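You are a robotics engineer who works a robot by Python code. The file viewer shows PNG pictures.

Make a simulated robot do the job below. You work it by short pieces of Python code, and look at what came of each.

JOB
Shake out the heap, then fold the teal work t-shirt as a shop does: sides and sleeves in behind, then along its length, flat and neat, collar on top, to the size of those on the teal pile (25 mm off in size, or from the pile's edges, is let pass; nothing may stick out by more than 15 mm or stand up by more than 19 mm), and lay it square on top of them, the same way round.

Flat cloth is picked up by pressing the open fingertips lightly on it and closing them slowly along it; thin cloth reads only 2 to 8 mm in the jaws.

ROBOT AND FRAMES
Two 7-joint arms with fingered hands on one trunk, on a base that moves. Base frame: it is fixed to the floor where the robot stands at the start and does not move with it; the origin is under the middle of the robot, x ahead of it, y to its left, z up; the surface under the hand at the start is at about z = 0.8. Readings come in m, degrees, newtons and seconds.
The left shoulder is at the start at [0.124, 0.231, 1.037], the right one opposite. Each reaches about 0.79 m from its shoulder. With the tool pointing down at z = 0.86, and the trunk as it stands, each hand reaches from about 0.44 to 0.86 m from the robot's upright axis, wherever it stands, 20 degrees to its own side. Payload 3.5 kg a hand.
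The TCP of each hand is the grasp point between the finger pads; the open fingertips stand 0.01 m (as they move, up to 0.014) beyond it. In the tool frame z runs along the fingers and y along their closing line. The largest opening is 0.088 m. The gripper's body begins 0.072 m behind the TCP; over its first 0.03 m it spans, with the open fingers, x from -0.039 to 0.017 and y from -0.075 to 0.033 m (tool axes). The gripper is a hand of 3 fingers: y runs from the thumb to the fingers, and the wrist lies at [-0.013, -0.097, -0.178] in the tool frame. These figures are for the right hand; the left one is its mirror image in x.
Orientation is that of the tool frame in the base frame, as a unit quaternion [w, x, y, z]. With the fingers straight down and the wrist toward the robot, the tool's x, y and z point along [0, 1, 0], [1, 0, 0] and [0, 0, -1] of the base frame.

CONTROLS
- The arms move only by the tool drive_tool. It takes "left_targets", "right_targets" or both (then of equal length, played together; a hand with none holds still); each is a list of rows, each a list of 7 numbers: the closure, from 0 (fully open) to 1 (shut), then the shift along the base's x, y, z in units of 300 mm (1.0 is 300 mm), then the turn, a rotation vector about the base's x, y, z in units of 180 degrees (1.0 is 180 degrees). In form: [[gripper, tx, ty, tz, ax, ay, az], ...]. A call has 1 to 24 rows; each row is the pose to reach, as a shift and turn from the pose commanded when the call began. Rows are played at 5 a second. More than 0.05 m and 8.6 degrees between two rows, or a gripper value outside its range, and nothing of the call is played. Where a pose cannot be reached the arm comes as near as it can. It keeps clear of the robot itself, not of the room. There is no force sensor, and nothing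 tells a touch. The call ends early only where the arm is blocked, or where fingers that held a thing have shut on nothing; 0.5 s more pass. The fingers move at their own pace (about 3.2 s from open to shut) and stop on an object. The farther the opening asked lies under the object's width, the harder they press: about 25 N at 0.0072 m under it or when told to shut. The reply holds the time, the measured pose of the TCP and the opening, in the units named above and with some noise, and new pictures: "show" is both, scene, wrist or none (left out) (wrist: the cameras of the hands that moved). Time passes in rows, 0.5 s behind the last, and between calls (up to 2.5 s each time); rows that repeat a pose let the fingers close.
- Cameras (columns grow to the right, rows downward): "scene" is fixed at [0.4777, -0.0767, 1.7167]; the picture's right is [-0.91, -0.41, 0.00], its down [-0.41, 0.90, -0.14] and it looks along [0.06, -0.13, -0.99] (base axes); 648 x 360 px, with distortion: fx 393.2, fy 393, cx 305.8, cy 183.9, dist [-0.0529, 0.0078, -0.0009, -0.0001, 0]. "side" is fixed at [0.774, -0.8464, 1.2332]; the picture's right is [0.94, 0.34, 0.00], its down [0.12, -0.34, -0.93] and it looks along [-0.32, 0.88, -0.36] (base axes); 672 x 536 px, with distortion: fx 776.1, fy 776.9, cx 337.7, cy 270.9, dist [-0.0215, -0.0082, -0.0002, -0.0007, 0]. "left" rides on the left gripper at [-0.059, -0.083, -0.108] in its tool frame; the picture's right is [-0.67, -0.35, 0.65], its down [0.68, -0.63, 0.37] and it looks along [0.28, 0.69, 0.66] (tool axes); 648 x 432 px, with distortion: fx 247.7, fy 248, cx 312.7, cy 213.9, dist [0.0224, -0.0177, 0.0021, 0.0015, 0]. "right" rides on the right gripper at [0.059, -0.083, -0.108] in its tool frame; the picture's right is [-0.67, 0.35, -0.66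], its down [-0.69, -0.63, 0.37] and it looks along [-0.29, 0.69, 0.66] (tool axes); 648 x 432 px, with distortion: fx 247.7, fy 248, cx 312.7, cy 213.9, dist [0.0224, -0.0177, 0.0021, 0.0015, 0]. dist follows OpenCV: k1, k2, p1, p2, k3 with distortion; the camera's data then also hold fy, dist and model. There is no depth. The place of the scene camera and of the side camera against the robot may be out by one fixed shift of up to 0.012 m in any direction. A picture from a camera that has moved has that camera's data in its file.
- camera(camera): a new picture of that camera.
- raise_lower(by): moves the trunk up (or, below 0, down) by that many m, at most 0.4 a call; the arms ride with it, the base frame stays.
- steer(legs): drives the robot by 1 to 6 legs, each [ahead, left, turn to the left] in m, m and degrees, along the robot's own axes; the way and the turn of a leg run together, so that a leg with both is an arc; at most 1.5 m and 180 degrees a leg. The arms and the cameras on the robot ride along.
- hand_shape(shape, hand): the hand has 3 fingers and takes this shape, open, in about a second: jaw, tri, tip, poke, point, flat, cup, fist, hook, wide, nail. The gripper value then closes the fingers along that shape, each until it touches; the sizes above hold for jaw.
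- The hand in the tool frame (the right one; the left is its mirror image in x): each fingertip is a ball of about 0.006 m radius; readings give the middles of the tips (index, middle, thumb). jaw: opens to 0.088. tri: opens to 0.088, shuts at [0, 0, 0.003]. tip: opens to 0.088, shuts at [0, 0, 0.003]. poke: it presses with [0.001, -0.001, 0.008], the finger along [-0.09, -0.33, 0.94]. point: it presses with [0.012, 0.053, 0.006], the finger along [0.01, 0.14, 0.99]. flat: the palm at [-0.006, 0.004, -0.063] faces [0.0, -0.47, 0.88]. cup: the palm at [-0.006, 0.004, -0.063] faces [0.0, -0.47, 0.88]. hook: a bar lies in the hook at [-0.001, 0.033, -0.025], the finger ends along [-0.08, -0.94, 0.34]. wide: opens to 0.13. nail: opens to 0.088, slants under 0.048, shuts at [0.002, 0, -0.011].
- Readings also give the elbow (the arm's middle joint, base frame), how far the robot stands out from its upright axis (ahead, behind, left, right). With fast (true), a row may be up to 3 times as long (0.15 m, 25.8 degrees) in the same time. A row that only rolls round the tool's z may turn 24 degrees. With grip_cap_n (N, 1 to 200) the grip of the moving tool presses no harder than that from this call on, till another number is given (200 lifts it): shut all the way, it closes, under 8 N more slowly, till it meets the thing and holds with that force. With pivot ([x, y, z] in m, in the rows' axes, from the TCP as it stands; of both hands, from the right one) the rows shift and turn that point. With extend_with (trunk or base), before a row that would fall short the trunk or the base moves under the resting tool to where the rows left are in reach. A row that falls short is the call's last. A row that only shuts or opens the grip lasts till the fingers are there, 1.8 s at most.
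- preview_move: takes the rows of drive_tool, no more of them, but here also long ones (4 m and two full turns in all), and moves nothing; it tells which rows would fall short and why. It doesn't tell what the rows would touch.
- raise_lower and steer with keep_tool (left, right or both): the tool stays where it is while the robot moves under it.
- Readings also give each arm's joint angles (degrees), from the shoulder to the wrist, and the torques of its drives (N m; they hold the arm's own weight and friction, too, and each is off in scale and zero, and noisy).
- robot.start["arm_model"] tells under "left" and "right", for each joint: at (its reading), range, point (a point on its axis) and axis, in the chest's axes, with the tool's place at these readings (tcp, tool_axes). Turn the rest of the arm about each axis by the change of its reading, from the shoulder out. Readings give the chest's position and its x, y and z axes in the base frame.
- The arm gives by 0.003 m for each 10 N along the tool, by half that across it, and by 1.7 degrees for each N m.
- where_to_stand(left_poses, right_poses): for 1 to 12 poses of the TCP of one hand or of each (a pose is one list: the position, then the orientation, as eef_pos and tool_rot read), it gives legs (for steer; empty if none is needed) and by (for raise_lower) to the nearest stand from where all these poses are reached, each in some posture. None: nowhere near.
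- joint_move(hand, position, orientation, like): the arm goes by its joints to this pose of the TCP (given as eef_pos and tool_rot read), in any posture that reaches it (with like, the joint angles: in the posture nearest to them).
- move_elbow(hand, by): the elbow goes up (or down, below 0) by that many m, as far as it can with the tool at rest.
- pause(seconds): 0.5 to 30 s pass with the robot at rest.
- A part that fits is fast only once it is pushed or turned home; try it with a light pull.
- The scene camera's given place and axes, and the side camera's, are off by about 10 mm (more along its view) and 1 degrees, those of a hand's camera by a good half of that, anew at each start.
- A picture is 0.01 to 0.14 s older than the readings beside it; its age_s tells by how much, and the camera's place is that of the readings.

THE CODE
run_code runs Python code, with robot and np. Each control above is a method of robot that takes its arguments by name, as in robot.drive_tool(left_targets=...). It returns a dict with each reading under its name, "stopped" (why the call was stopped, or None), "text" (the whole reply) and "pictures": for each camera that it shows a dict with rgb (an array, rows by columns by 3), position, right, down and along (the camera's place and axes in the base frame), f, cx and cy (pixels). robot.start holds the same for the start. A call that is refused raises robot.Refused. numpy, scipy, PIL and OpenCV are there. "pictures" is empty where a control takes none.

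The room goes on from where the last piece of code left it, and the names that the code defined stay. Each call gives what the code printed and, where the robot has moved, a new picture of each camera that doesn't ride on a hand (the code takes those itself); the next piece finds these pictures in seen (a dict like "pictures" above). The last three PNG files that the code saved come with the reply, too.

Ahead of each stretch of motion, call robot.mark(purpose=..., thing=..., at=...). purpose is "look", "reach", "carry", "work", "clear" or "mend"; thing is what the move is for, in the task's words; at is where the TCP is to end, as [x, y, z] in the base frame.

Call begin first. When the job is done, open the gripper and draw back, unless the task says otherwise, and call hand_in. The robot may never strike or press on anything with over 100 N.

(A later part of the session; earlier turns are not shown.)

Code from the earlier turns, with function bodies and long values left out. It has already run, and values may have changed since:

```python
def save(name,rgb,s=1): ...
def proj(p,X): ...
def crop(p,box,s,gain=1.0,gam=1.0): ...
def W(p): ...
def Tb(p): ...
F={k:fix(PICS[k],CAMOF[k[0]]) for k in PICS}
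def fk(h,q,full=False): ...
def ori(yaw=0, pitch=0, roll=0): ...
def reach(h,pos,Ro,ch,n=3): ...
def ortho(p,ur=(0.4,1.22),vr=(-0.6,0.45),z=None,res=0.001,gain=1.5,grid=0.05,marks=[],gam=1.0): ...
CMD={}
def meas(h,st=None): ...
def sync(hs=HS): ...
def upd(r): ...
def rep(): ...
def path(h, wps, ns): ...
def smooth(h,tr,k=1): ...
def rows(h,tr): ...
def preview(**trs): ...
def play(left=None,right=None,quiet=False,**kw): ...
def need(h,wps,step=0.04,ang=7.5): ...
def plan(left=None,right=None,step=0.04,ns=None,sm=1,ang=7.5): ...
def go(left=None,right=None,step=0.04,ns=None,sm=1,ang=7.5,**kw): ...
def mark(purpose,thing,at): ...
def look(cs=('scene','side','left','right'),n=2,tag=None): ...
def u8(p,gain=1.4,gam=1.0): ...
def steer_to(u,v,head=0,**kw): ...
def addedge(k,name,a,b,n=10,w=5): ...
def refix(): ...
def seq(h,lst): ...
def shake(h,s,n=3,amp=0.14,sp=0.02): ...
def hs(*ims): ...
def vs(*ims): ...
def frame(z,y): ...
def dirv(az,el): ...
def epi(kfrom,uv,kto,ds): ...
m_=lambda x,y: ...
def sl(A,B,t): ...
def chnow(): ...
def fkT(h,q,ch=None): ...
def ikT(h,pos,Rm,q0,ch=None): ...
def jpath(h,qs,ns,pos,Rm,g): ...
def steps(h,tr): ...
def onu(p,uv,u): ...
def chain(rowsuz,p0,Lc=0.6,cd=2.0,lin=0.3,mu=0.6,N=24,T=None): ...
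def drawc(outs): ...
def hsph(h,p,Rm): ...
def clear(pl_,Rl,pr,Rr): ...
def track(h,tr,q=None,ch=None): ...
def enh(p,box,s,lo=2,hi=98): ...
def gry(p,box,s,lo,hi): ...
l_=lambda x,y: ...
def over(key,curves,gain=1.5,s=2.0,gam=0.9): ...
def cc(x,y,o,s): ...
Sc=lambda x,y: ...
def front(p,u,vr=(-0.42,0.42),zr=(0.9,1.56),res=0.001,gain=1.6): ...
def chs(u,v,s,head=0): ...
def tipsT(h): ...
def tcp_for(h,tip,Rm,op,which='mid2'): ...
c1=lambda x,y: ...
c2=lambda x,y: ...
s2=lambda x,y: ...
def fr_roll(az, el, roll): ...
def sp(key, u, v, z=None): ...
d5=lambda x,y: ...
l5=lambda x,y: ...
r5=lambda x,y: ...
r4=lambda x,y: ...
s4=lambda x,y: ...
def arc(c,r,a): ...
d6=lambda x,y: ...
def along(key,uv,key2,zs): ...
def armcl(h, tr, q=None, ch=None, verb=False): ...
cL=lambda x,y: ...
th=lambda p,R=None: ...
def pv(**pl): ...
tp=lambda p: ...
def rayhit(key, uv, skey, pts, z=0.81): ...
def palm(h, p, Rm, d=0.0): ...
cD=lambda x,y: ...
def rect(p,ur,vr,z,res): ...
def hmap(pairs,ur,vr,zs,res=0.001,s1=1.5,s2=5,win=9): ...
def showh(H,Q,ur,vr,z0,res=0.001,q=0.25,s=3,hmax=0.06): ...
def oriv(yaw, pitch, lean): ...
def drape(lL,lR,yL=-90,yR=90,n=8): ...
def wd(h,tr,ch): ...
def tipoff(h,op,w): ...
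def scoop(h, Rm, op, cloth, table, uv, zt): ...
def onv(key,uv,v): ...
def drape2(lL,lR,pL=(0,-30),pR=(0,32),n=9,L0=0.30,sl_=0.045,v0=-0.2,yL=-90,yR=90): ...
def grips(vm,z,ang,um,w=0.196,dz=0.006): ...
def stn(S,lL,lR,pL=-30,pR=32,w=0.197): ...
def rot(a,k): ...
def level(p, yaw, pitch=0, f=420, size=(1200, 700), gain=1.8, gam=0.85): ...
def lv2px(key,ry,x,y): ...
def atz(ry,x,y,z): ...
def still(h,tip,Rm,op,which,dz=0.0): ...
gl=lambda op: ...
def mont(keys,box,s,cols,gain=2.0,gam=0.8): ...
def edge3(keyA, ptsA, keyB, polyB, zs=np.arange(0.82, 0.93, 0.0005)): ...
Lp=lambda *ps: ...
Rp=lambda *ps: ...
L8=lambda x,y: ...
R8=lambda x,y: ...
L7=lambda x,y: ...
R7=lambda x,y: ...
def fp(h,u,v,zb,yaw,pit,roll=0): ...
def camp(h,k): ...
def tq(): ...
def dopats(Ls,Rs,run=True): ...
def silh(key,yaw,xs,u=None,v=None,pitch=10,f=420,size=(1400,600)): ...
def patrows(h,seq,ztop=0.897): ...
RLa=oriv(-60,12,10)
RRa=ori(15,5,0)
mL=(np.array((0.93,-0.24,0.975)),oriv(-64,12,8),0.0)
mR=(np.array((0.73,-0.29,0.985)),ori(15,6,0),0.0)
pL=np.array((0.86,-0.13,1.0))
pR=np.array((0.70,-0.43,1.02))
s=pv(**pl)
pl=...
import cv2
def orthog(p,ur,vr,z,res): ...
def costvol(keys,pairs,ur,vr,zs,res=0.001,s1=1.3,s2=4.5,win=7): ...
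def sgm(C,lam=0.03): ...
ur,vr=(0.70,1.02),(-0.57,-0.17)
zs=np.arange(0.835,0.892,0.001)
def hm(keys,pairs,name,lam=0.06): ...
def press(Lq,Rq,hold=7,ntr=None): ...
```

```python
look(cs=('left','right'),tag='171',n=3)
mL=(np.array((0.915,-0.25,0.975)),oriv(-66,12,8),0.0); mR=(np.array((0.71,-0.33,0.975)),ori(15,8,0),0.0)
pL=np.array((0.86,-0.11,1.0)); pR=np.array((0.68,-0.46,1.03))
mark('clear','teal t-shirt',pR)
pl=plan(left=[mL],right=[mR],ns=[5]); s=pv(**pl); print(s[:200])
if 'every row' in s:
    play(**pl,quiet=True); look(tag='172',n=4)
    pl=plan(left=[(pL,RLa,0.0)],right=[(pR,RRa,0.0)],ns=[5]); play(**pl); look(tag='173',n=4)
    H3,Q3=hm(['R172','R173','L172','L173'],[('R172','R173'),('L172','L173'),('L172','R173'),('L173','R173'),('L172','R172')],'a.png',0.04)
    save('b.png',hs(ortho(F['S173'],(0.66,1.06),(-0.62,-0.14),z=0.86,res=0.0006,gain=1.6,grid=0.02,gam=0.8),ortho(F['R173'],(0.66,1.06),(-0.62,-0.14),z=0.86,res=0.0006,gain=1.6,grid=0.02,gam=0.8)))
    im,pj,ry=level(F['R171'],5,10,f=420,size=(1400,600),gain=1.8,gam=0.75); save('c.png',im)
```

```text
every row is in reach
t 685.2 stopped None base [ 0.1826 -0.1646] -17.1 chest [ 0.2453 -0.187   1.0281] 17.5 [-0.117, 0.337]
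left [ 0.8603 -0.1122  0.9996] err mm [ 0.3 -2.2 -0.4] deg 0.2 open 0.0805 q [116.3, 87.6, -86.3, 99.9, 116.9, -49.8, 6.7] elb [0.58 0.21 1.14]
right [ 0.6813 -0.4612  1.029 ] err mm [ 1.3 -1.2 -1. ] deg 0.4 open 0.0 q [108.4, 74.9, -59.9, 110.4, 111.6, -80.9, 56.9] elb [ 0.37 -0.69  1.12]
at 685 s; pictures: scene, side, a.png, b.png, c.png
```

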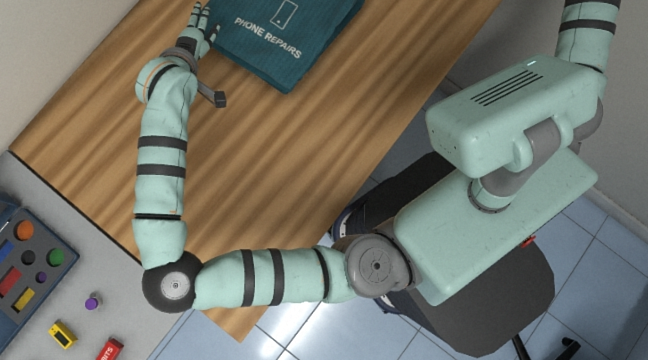

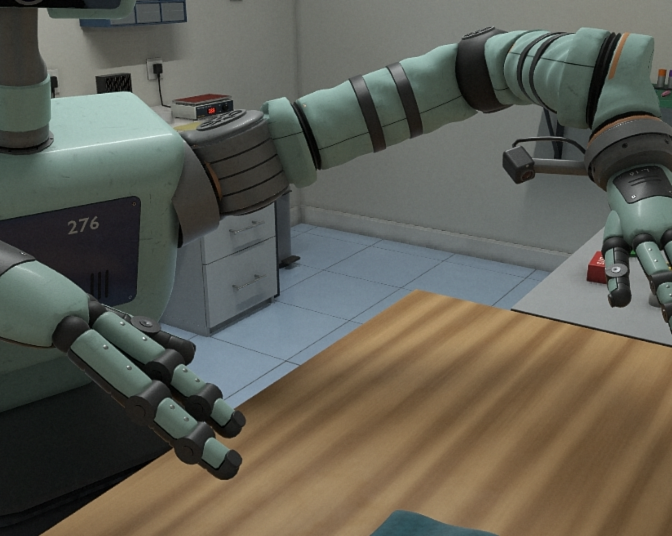

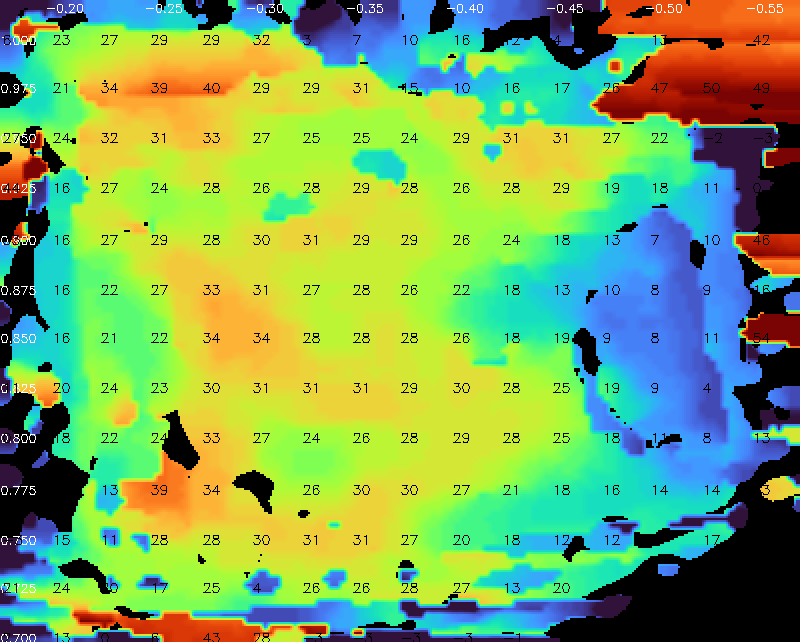

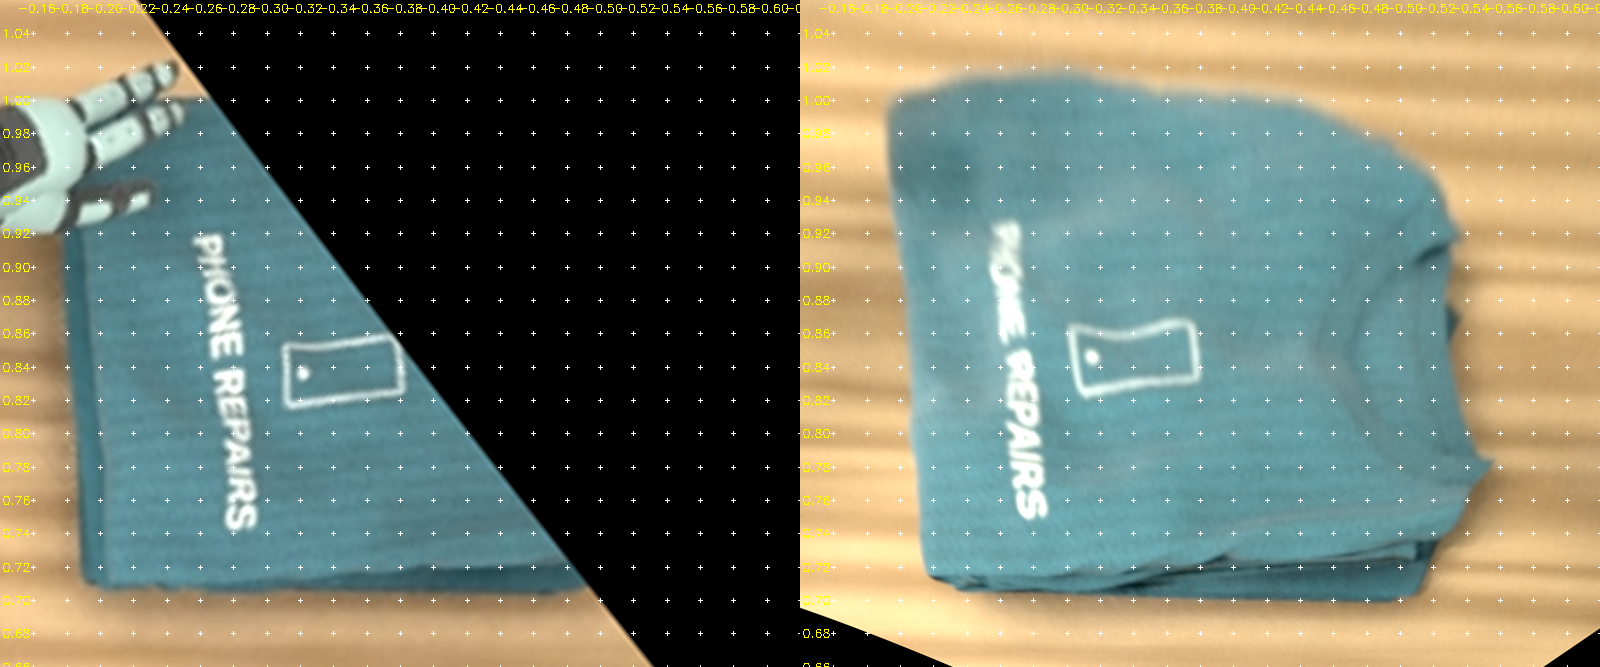

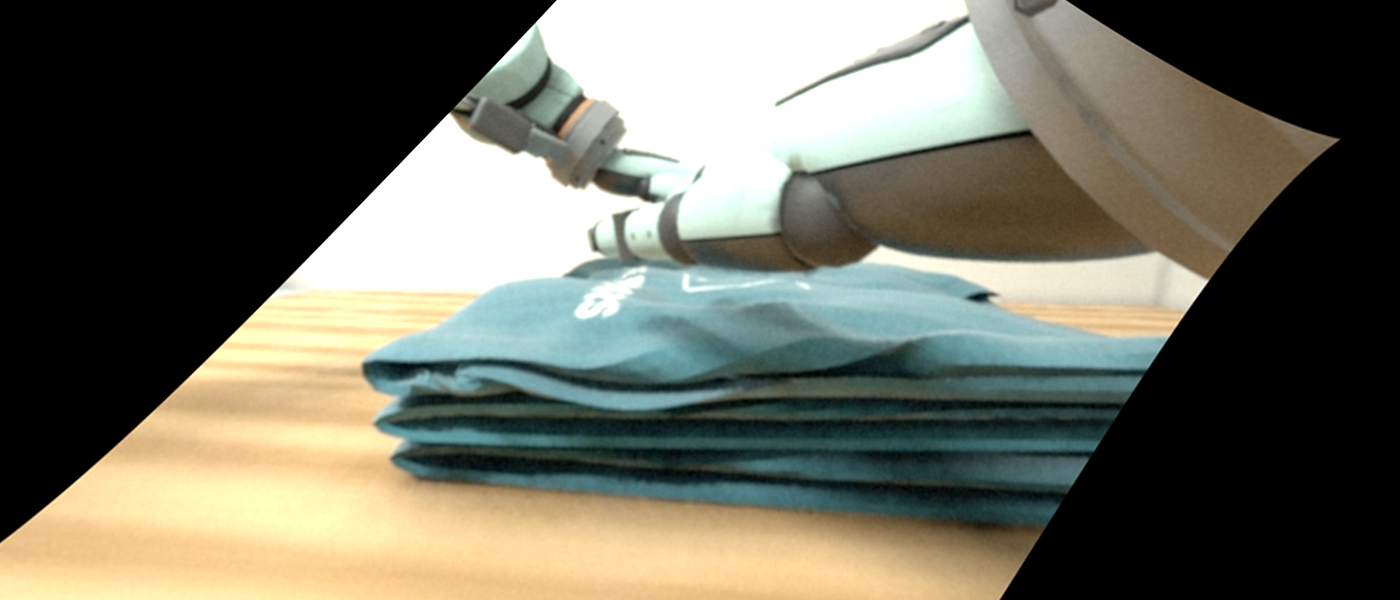

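```python
for k,yaw in (('R171',14),('R168',10)):
    im,pj,ry=level(F[k],yaw,6,f=1300,size=(1500,420),gain=1.6,gam=0.8)
    A=np.array(im).copy()
    def P2(X):
        C=Tb(np.array(F[k]['position'])); ya,pa=np.radians(yaw),np.radians(6)
        fw=np.array((np.cos(ya)*np.cos(pa),np.sin(ya)*np.cos(pa),-np.sin(pa))); rt=np.array((np.sin(ya),-np.cos(ya),0)); dn=np.cross(fw,rt)
        d=np.array(X)-C; return (int(750+1300*(d@rt)/(d@fw)),int(210+1300*(d@dn)/(d@fw)))
    for v in np.arange(-0.6,0.3,0.05): cv2.circle(A,P2((1.187,v,0.797)),2,(255,0,0),-1)
    for (u,v) in ((0.975,-0.25),(0.78,-0.255),(0.86,-0.285),(0.95,-0.43)):
        for hgt in (25,30,35,40):
            q=P2((u,v,0.838+hgt/1000)); cv2.line(A,(q[0]-8,q[1]),(q[0]+8,q[1]),(255,255,0) if hgt!=35 else (255,0,0),1)
        cv2.putText(A,'%.2f'%u,(q[0]-15,q[1]-6),0,0.45,(255,0,255),1)
    from PIL import Image
    save('a.png' if k=='R171' else 'b.png',Image.fromarray(A))
H1,Q1=hm(['L172','L173'],[('L172','L173')],'c.png')
```

```text
at 685 s; pictures: a.png, b.png, c.png
```

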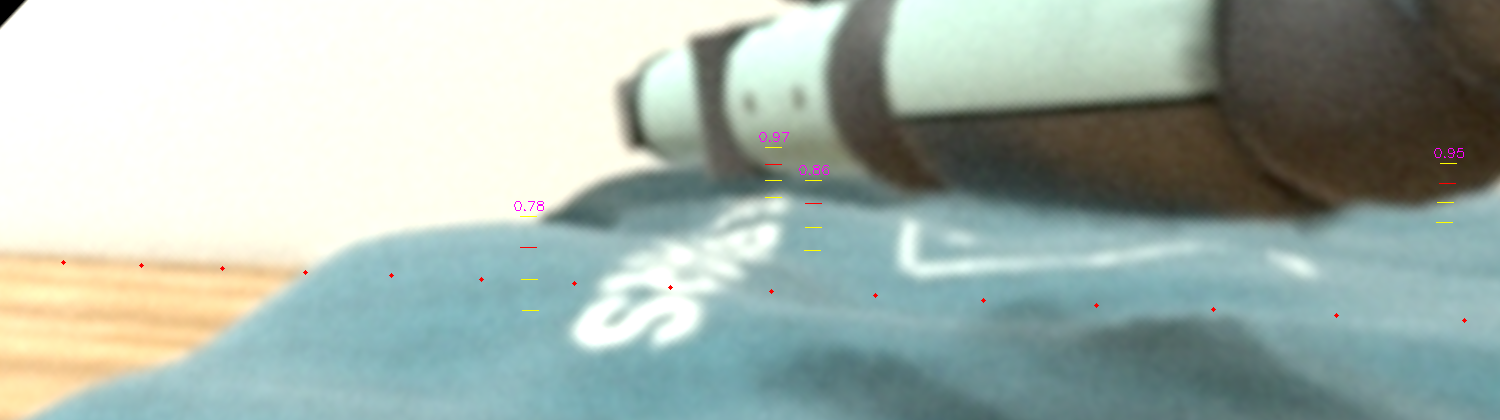

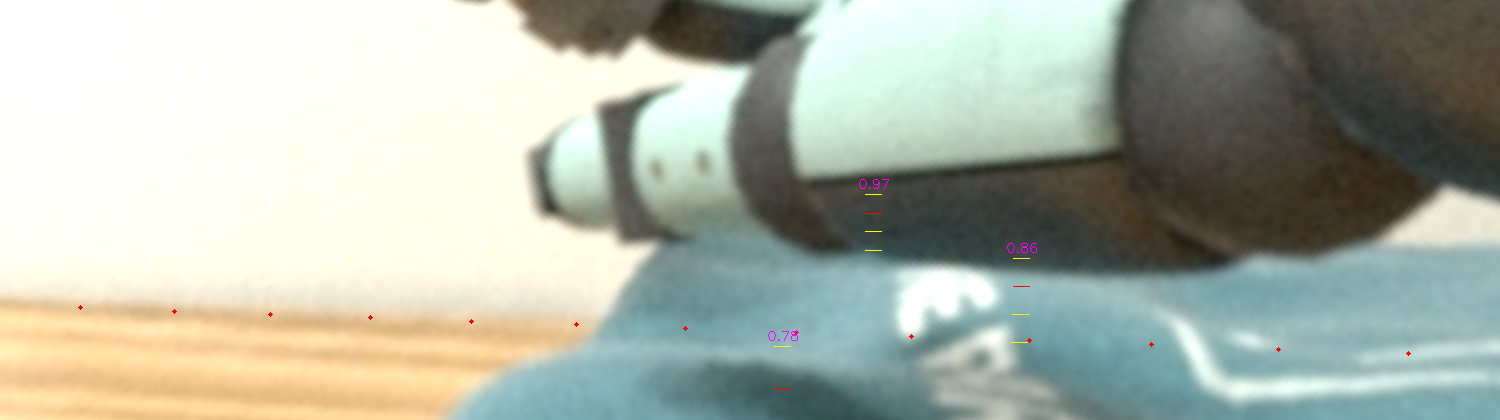

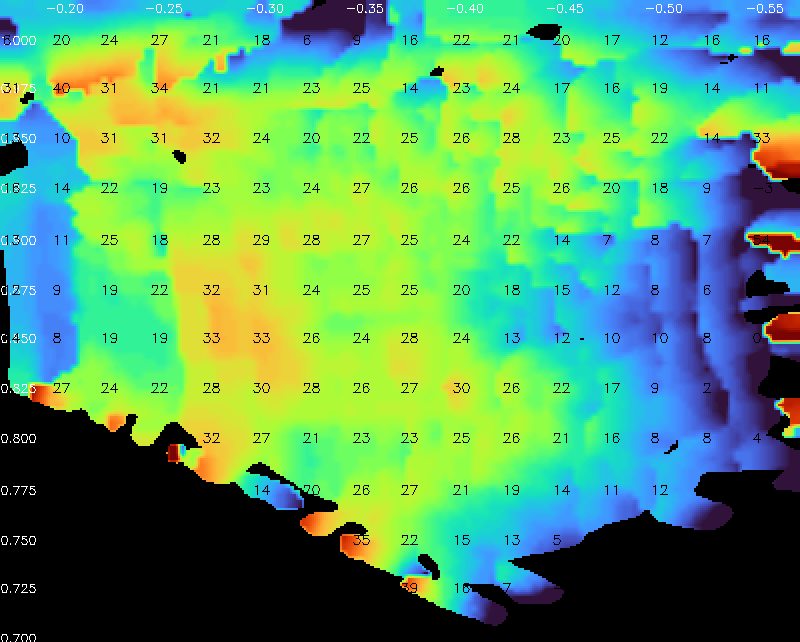

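```python
im,pj,ry=level(F['L173'],-58,52,f=1000,size=(1500,900),gain=2.0,gam=0.8); save('a.png',im)
im,pj,ry=level(F['R171'],20,16,f=1100,size=(1500,600),gain=2.0,gam=0.75); save('b.png',im)
save('c.png',hs(crop(F['D173'],(340,470,560,536),3.5,1.6,0.9),crop(F['D163'],(340,470,560,536),3.5,1.6,0.9)))
```

```text
at 685 s; pictures: a.png, b.png, c.png
```

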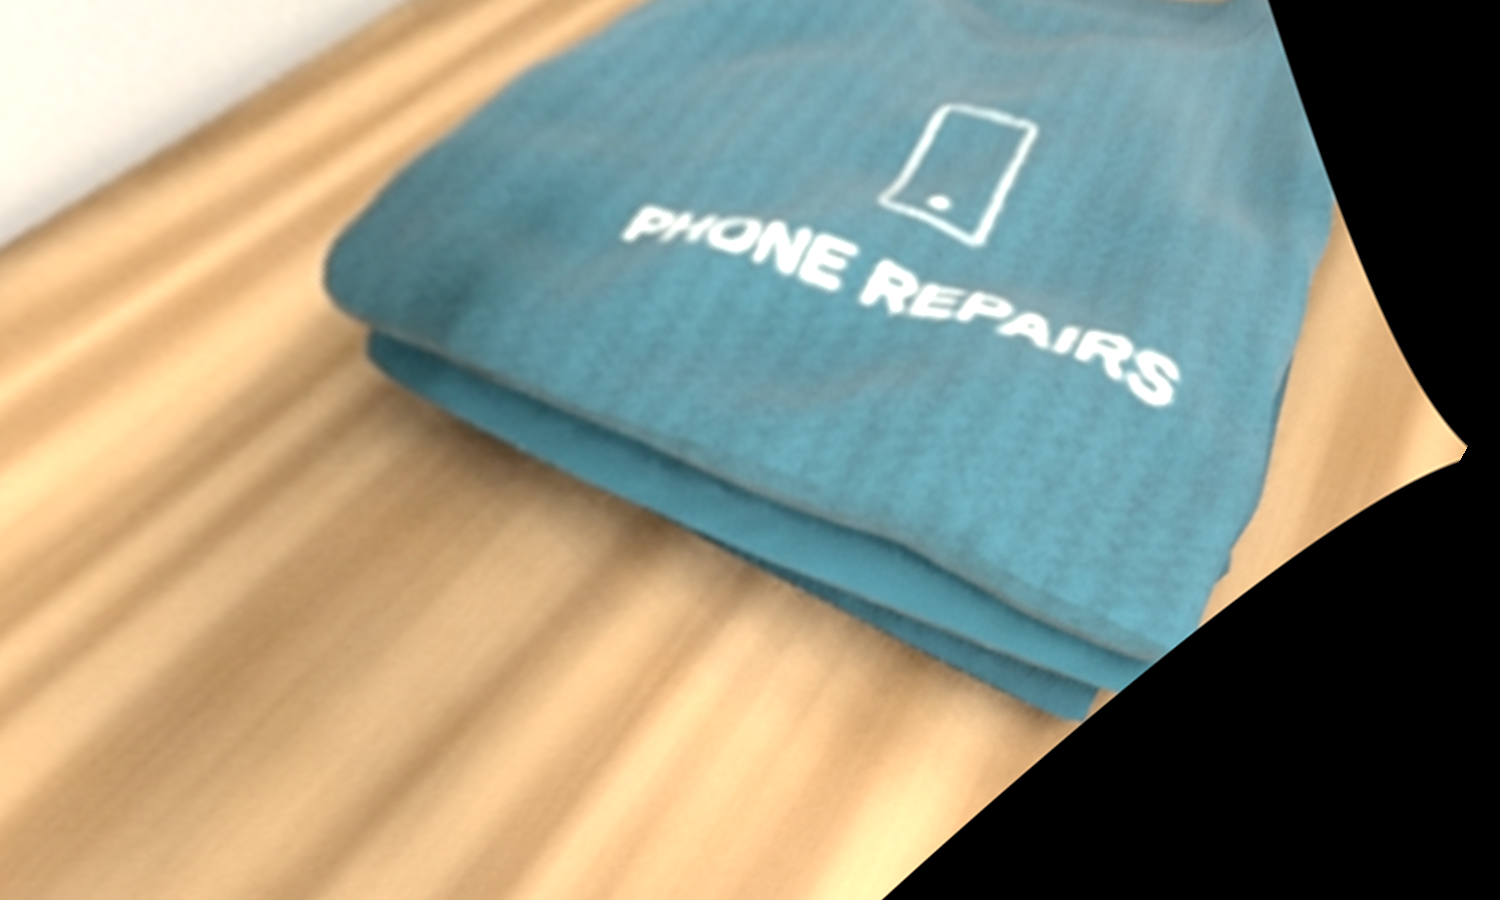

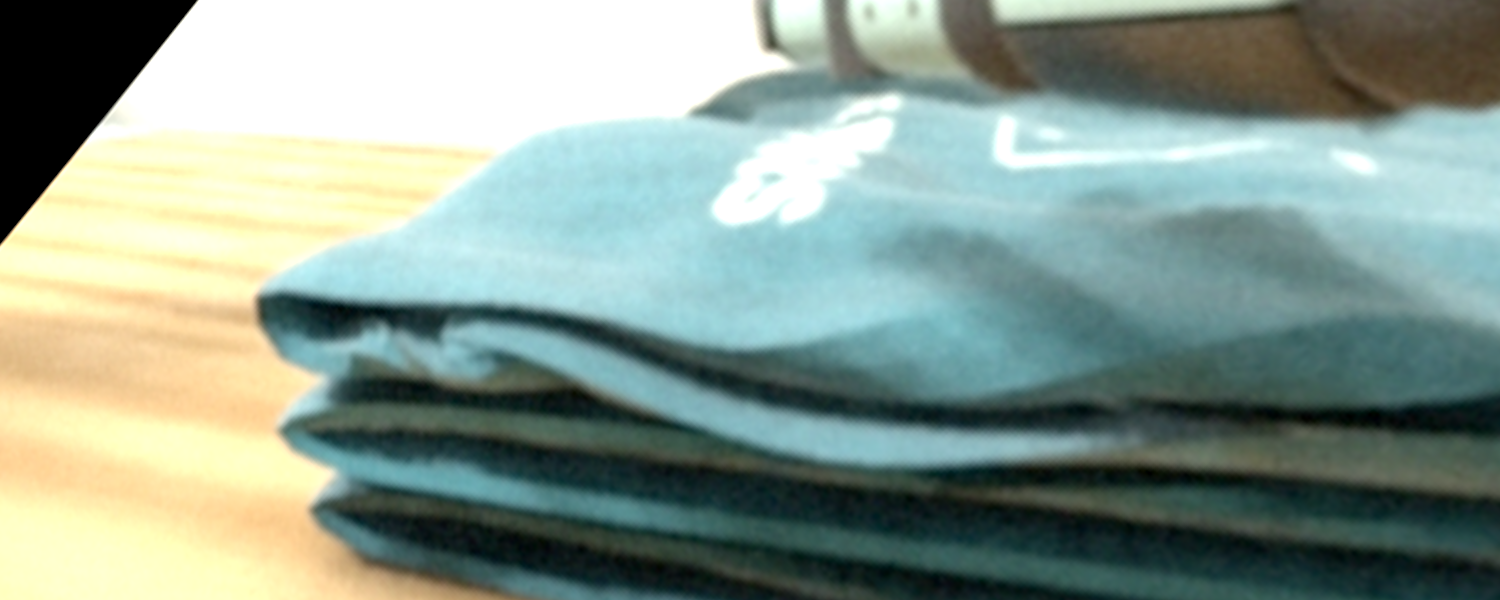

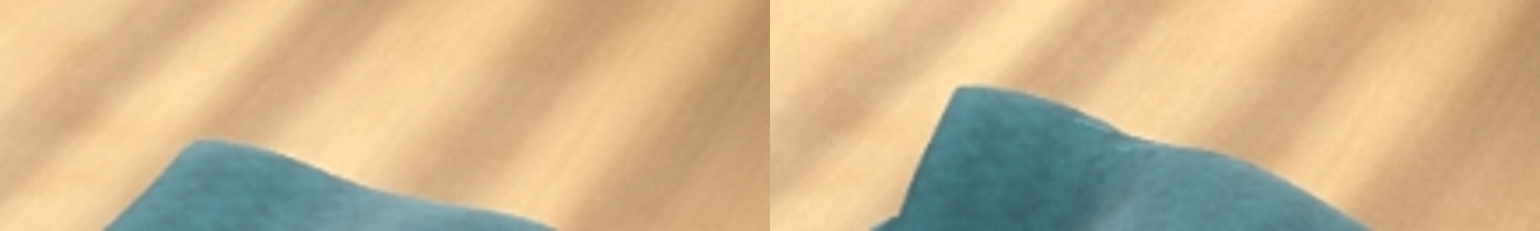

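```python
L=[fp('left',0.80,-0.218,z,-82,19) for z in (0.905,0.86,0.841,0.841,0.841)]
Rr=[fp('right',0.785,-0.275,0.93,70,14),fp('right',0.79,-0.25,0.90,74,14),fp('right',0.792,-0.246,0.885,74,14),fp('right',0.792,-0.246,0.862,74,14),fp('right',0.792,-0.246,0.848,74,14)]
pl=plan(left=L,right=Rr,ns=[10,2,2,2,2]); ch=chnow(); s=pv(**pl)
print(s[:300],{h:armcl(h,pl[h],ch=ch) for h in pl},min(clear(a[0],a[1],b[0],b[1]) for a,b in zip(pl['left'],pl['right'])))
E=[fp('right',0.775,-0.32,0.852,72,14),fp('right',0.765,-0.40,0.851,66,14),fp('right',0.765,-0.47,0.852,60,14)]
armcl('right',[Rr[-1]]+E,ch=ch,verb=True); print(wd('right',[Rr[-1]]+E,ch)); armcl('left',L[:3],ch=ch,verb=True)
print([np.round(camp('right',k),3) for k in [Rr[-1]]+E])
```

```text
every row is in reach {'left': np.float64(0.146), 'right': np.float64(0.145)} 0.1126964041945679
[ 0.761 -0.322  0.82 ] elb [ 0.48 -0.58  0.95] wr [ 0.74 -0.46  0.97] 0.15 0.0001 [ 83.  36. -53.  73. 127. -70. -31.]
[ 0.741 -0.394  0.824] elb [ 0.44 -0.63  0.95] wr [ 0.71 -0.53  0.97] 0.152 0.0002 [ 79.  46. -50.  78. 132. -73. -33.]
[ 0.724 -0.47   0.823] elb [ 0.4  -0.67  0.95] wr [ 0.68 -0.6   0.97] 0.158 0.0002 [ 73.  56. -46.  81. 134. -73. -35.]
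[ 0.717 -0.536  0.824] elb [ 0.37 -0.69  0.96] wr [ 0.66 -0.66  0.97] 0.165 0.0001 [ 70.  61. -43.  79. 138. -74. -38.]
[np.float64(0.5059502236915536), np.float64(0.4912155003738679), np.float64(0.48213550153940393), np.float64(0.4889255875912954)]
[ 0.78  -0.142  0.871] elb [0.59 0.22 1.07] wr [0.77 0.01 1.01] 0.21 0.0 [ 88.  86. -77. 105. 148. -37. -45.]
[ 0.78  -0.142  0.826] elb [0.6  0.22 1.05] wr [0.77 0.01 0.96] 0.165 0.0 [ 82.  83. -77. 104. 148. -33. -51.]
[ 0.78  -0.142  0.807] elb [0.6  0.22 1.04] wr [0.77 0.01 0.94] 0.146 0.0005 [ 80.  82. -77. 103. 148. -31. -54.]
[array([ 0.675, -0.408,  0.905]), array([ 0.652, -0.478,  0.909]), array([ 0.626, -0.544,  0.908]), array([ 0.612, -0.599,  0.909])]
at 685 s; pictures: scene, side
```

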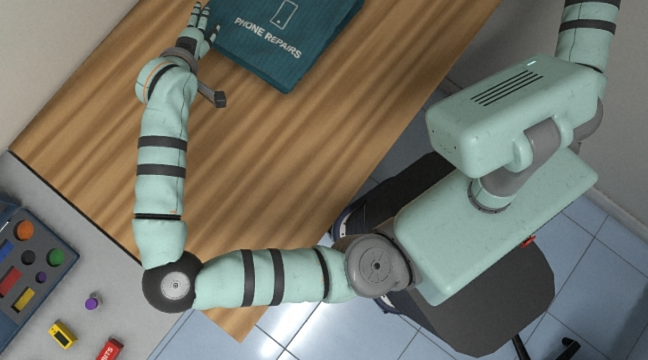

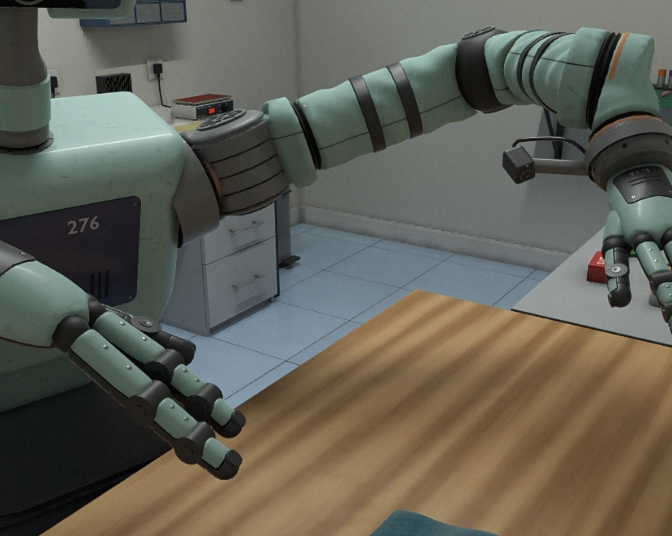

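```python
mark('work','teal t-shirt: smooth it flat',E[-1][0])
play(**pl)
print(tipsT('left'),tipsT('right'))
look(tag='174')
im,pj,ry=level(F['R174'],55,12,f=700,size=(1400,600),gain=1.8,gam=0.75); save('a.png',im)
im,pj,ry=level(F['L174'],-55,12,f=700,size=(1400,600),gain=2.0,gam=0.75); save('b.png',im)
save('c.png',ortho(F['S174'],(0.66,1.06),(-0.52,-0.14),z=0.86,res=0.0006,gain=1.6,grid=0.02,gam=0.8))
```

```text
t 689.3 stopped None base [ 0.1826 -0.1646] -17.1 chest [ 0.244  -0.1863  1.0292] 17.4 [-0.117, 0.337]
left [ 0.7795 -0.1436  0.8078] err mm [-0.7 -1.8  0.9] deg 0.5 open 0.0 q [77.2, 82.1, -72.9, 103.7, 145.9, -31.7, -52.6] elb [0.59 0.22 1.03]
right [ 0.7606 -0.3221  0.8201] err mm [-0.4 -0.5  0.2] deg 0.4 open 0.0 q [82.3, 35.9, -51.5, 73.6, 125.7, -71.0, -30.1] elb [ 0.47 -0.59  0.94]
[[ 0.7785 -0.214   0.855 ]
 [ 0.7994 -0.222   0.8579]
 [ 0.7497 -0.1795  0.861 ]] [[ 0.7708 -0.2495  0.86  ]
 [ 0.7924 -0.2451  0.8575]
 [ 0.7379 -0.2787  0.8708]]
at 690 s; pictures: scene, side, a.png, b.png, c.png
```

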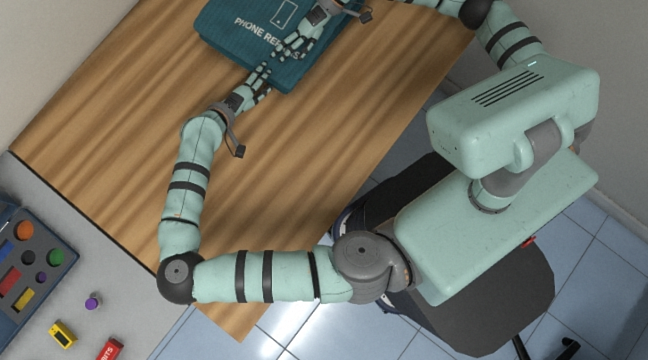

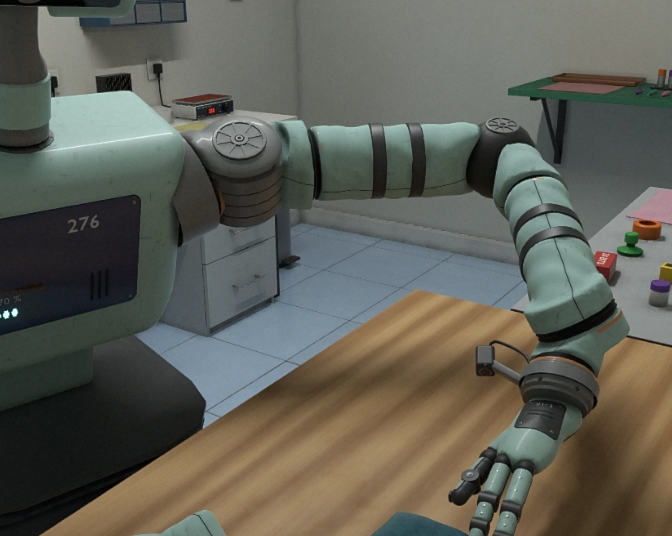

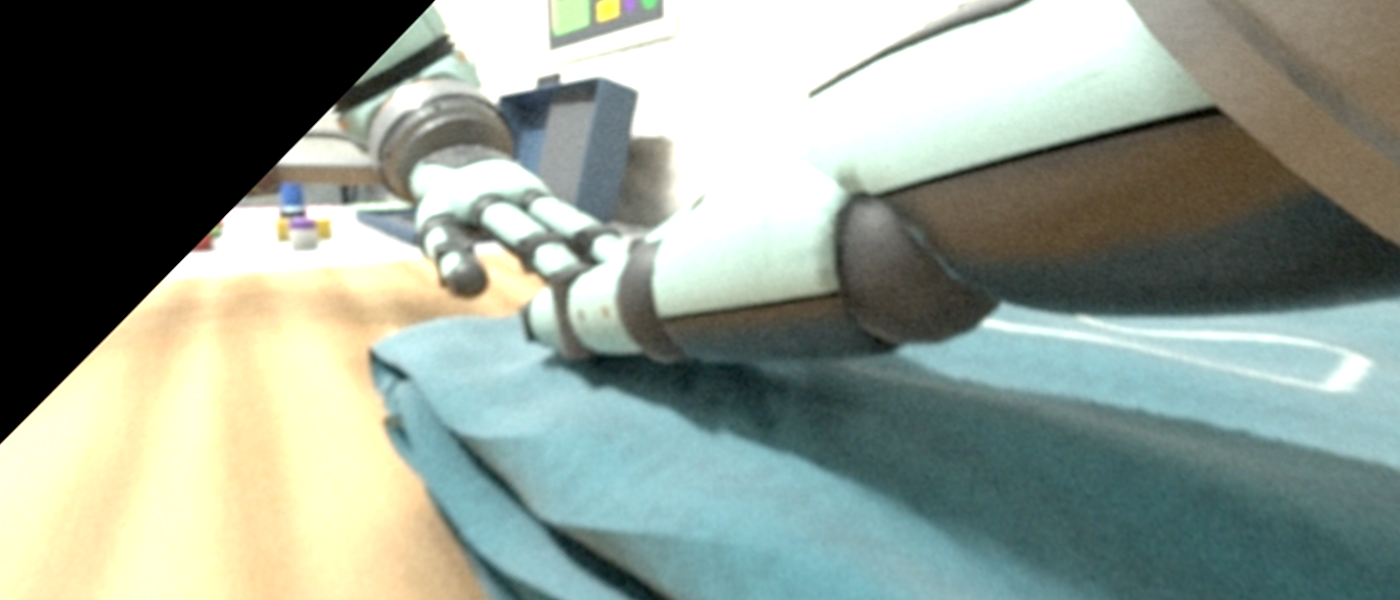

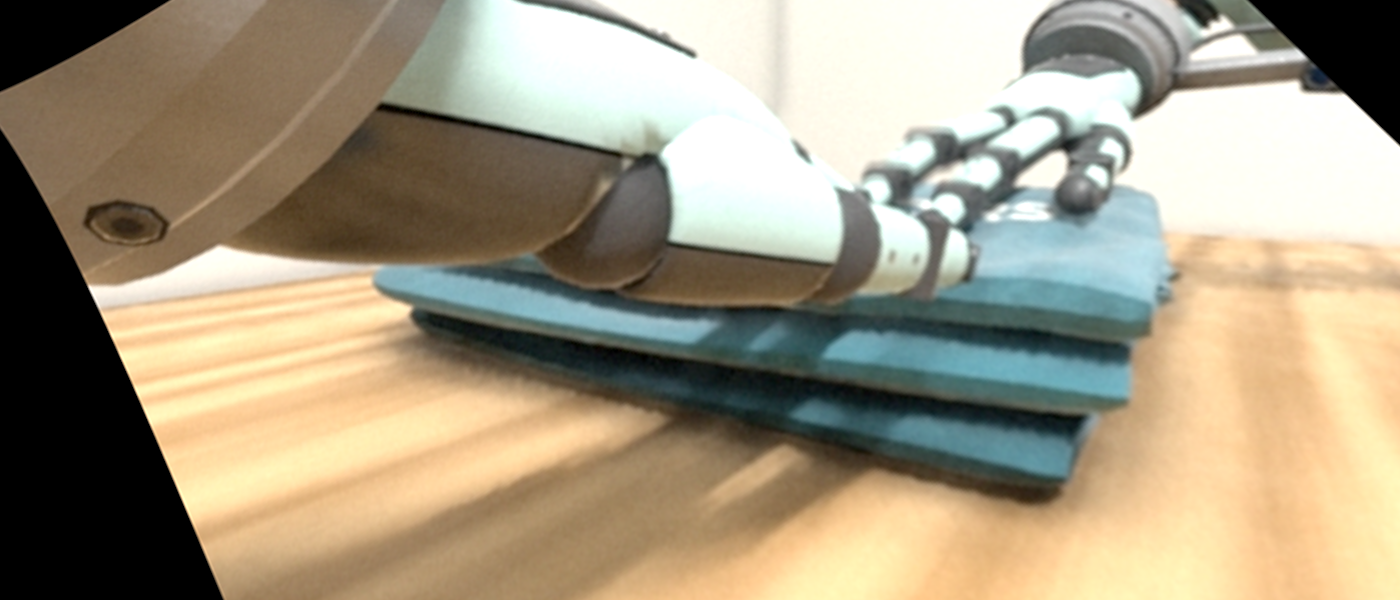

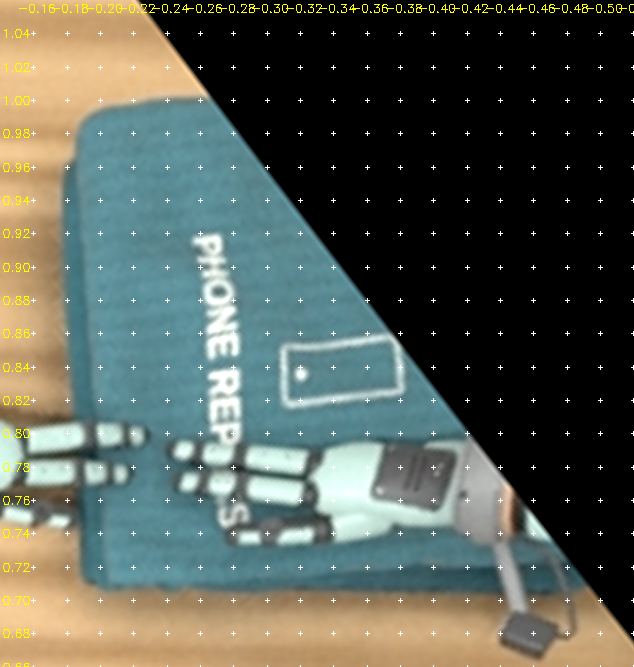

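```python
pl=plan(right=[fp('right',0.782,-0.315,0.851,72,14)],ns=[7]); s=pv(**pl); print(s[:100])
play(**pl)
print(tipsT('left'),tipsT('right'))
look(tag='175')
im,pj,ry=level(F['L175'],-55,12,f=700,size=(1400,600),gain=2.0,gam=0.75); save('b.png',im)
save('c.png',hs(ortho(F['S174'],(0.66,1.06),(-0.52,-0.14),z=0.86,res=0.0005,gain=1.6,grid=0.02,gam=0.8),ortho(F['S175'],(0.66,1.06),(-0.52,-0.14),z=0.86,res=0.0005,gain=1.6,grid=0.02,gam=0.8)))
```

```text
every row is in reach
t 692.1 stopped None base [ 0.1826 -0.1646] -17.1 chest [ 0.2444 -0.1863  1.0291] 17.4 [-0.117, 0.337]
left [ 0.7798 -0.1433  0.8079] err mm [-0.4 -1.5  1. ] deg 0.5 open 0.0805 q [77.4, 82.1, -73.1, 103.8, 145.7, -31.8, -52.4] elb [0.59 0.22 1.03]
right [ 0.748  -0.3897  0.8225] err mm [-0.4 -0.3 -0.4] deg 0.3 open 0.0 q [78.2, 44.1, -47.8, 77.1, 129.5, -74.6, -32.2] elb [ 0.45 -0.62  0.94]
[[ 0.7802 -0.2131  0.8541]
 [ 0.7992 -0.2202  0.8526]
 [ 0.7501 -0.1793  0.8611]] [[ 0.7603 -0.3172  0.862 ]
 [ 0.7821 -0.3135  0.8595]
 [ 0.7264 -0.3453  0.8728]]
at 692 s; pictures: scene, side, b.png, c.png
```

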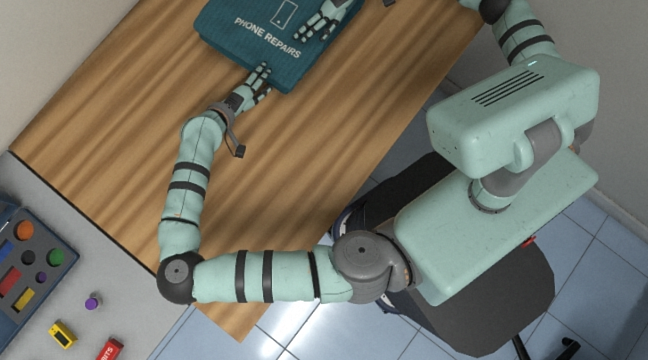

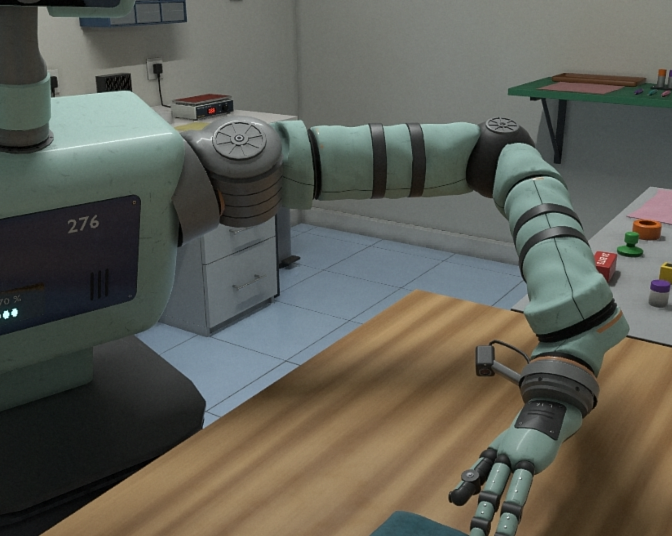

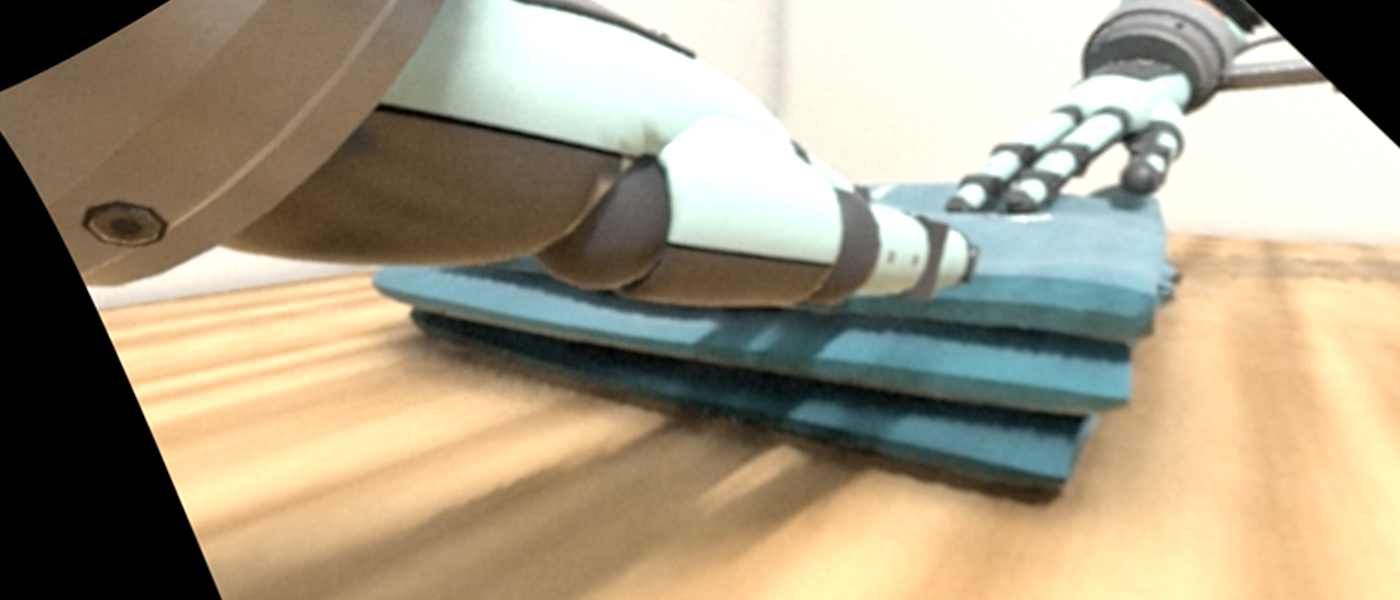

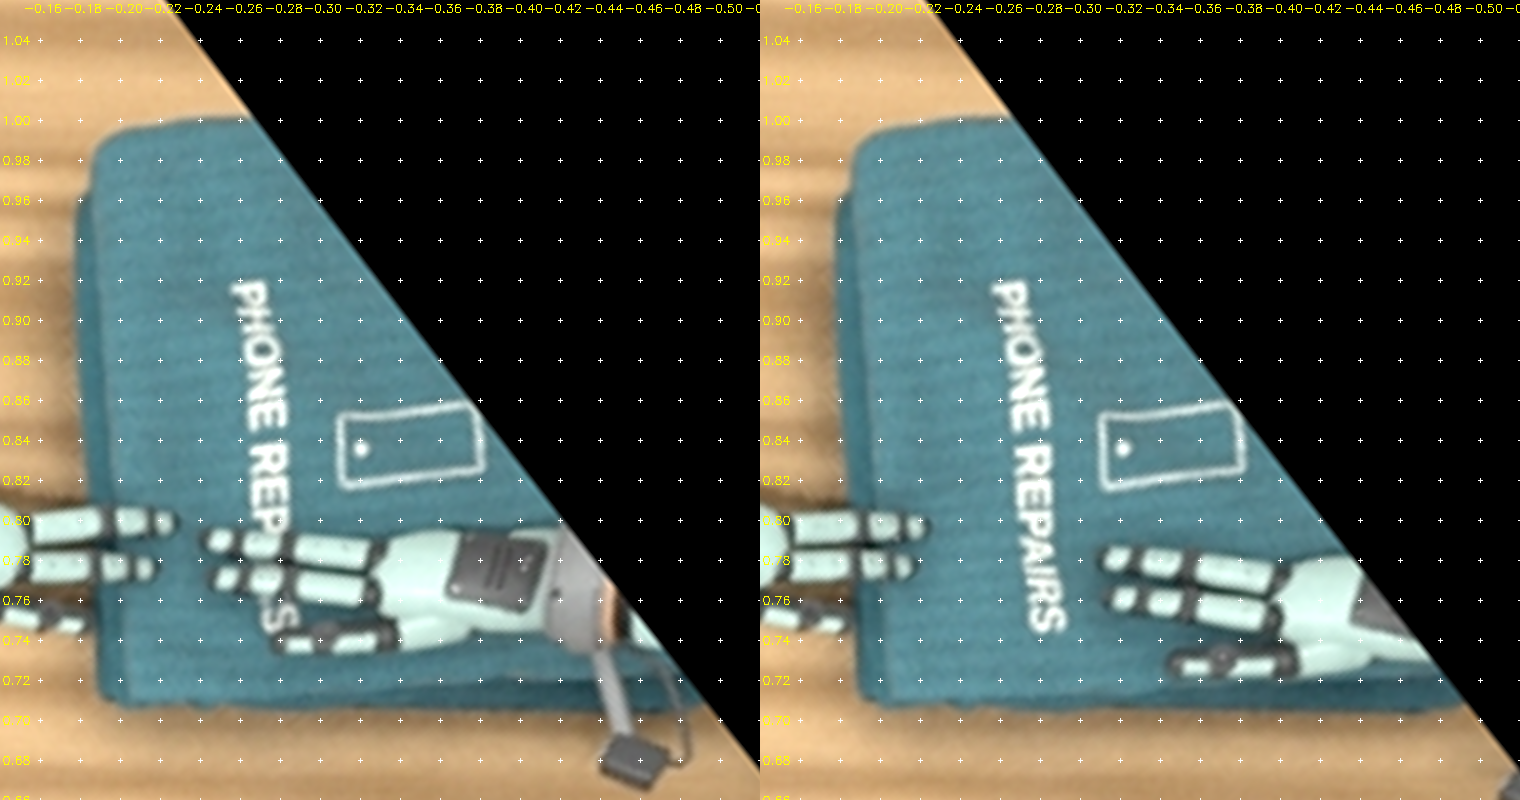

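```python
Rr=[fp('right',0.778,-0.39,0.851,68,14),fp('right',0.778,-0.45,0.850,62,14),fp('right',0.778,-0.475,0.862,60,14),fp('right',0.785,-0.48,0.90,55,16)]
L0=CMD['left']; L0=(L0[0],L0[1],0.0)
L=[L0,L0,L0,fp('left',0.80,-0.216,0.895,-82,19)]
pl=plan(left=L,right=Rr,ns=[6,5,2,3]); s=pv(**pl); print(s[:100])
play(**pl)
look(tag='176',n=3)
im,pj,ry=level(F['L176'],-55,12,f=700,size=(1400,600),gain=2.0,gam=0.75); save('a.png',im)
im,pj,ry=level(F['R176'],50,12,f=700,size=(1400,600),gain=1.8,gam=0.75); save('b.png',im)
save('c.png',hs(ortho(F['S174'],(0.66,1.06),(-0.52,-0.14),z=0.86,res=0.0005,gain=1.6,grid=0.02,gam=0.8),ortho(F['S176'],(0.66,1.06),(-0.52,-0.14),z=0.86,res=0.0005,gain=1.6,grid=0.02,gam=0.8)))
```

```text
every row is in reach
t 696.0 stopped None base [ 0.1826 -0.1646] -17.1 chest [ 0.2448 -0.1869  1.0296] 17.4 [-0.117, 0.337]
left [ 0.7801 -0.1418  0.8605] err mm [-0.1 -2.  -0.4] deg 0.4 open 0.0 q [85.1, 86.1, -74.7, 105.8, 147.2, -36.1, -45.6] elb [0.59 0.23 1.06]
right [ 0.7327 -0.5414  0.8686] err mm [ 0.9 -1.1 -0.4] deg 0.2 open 0.0 q [71.9, 62.4, -39.8, 79.5, 135.7, -73.5, -30.2] elb [ 0.37 -0.69  0.97]
at 696 s; pictures: scene, side, a.png, b.png, c.png
```

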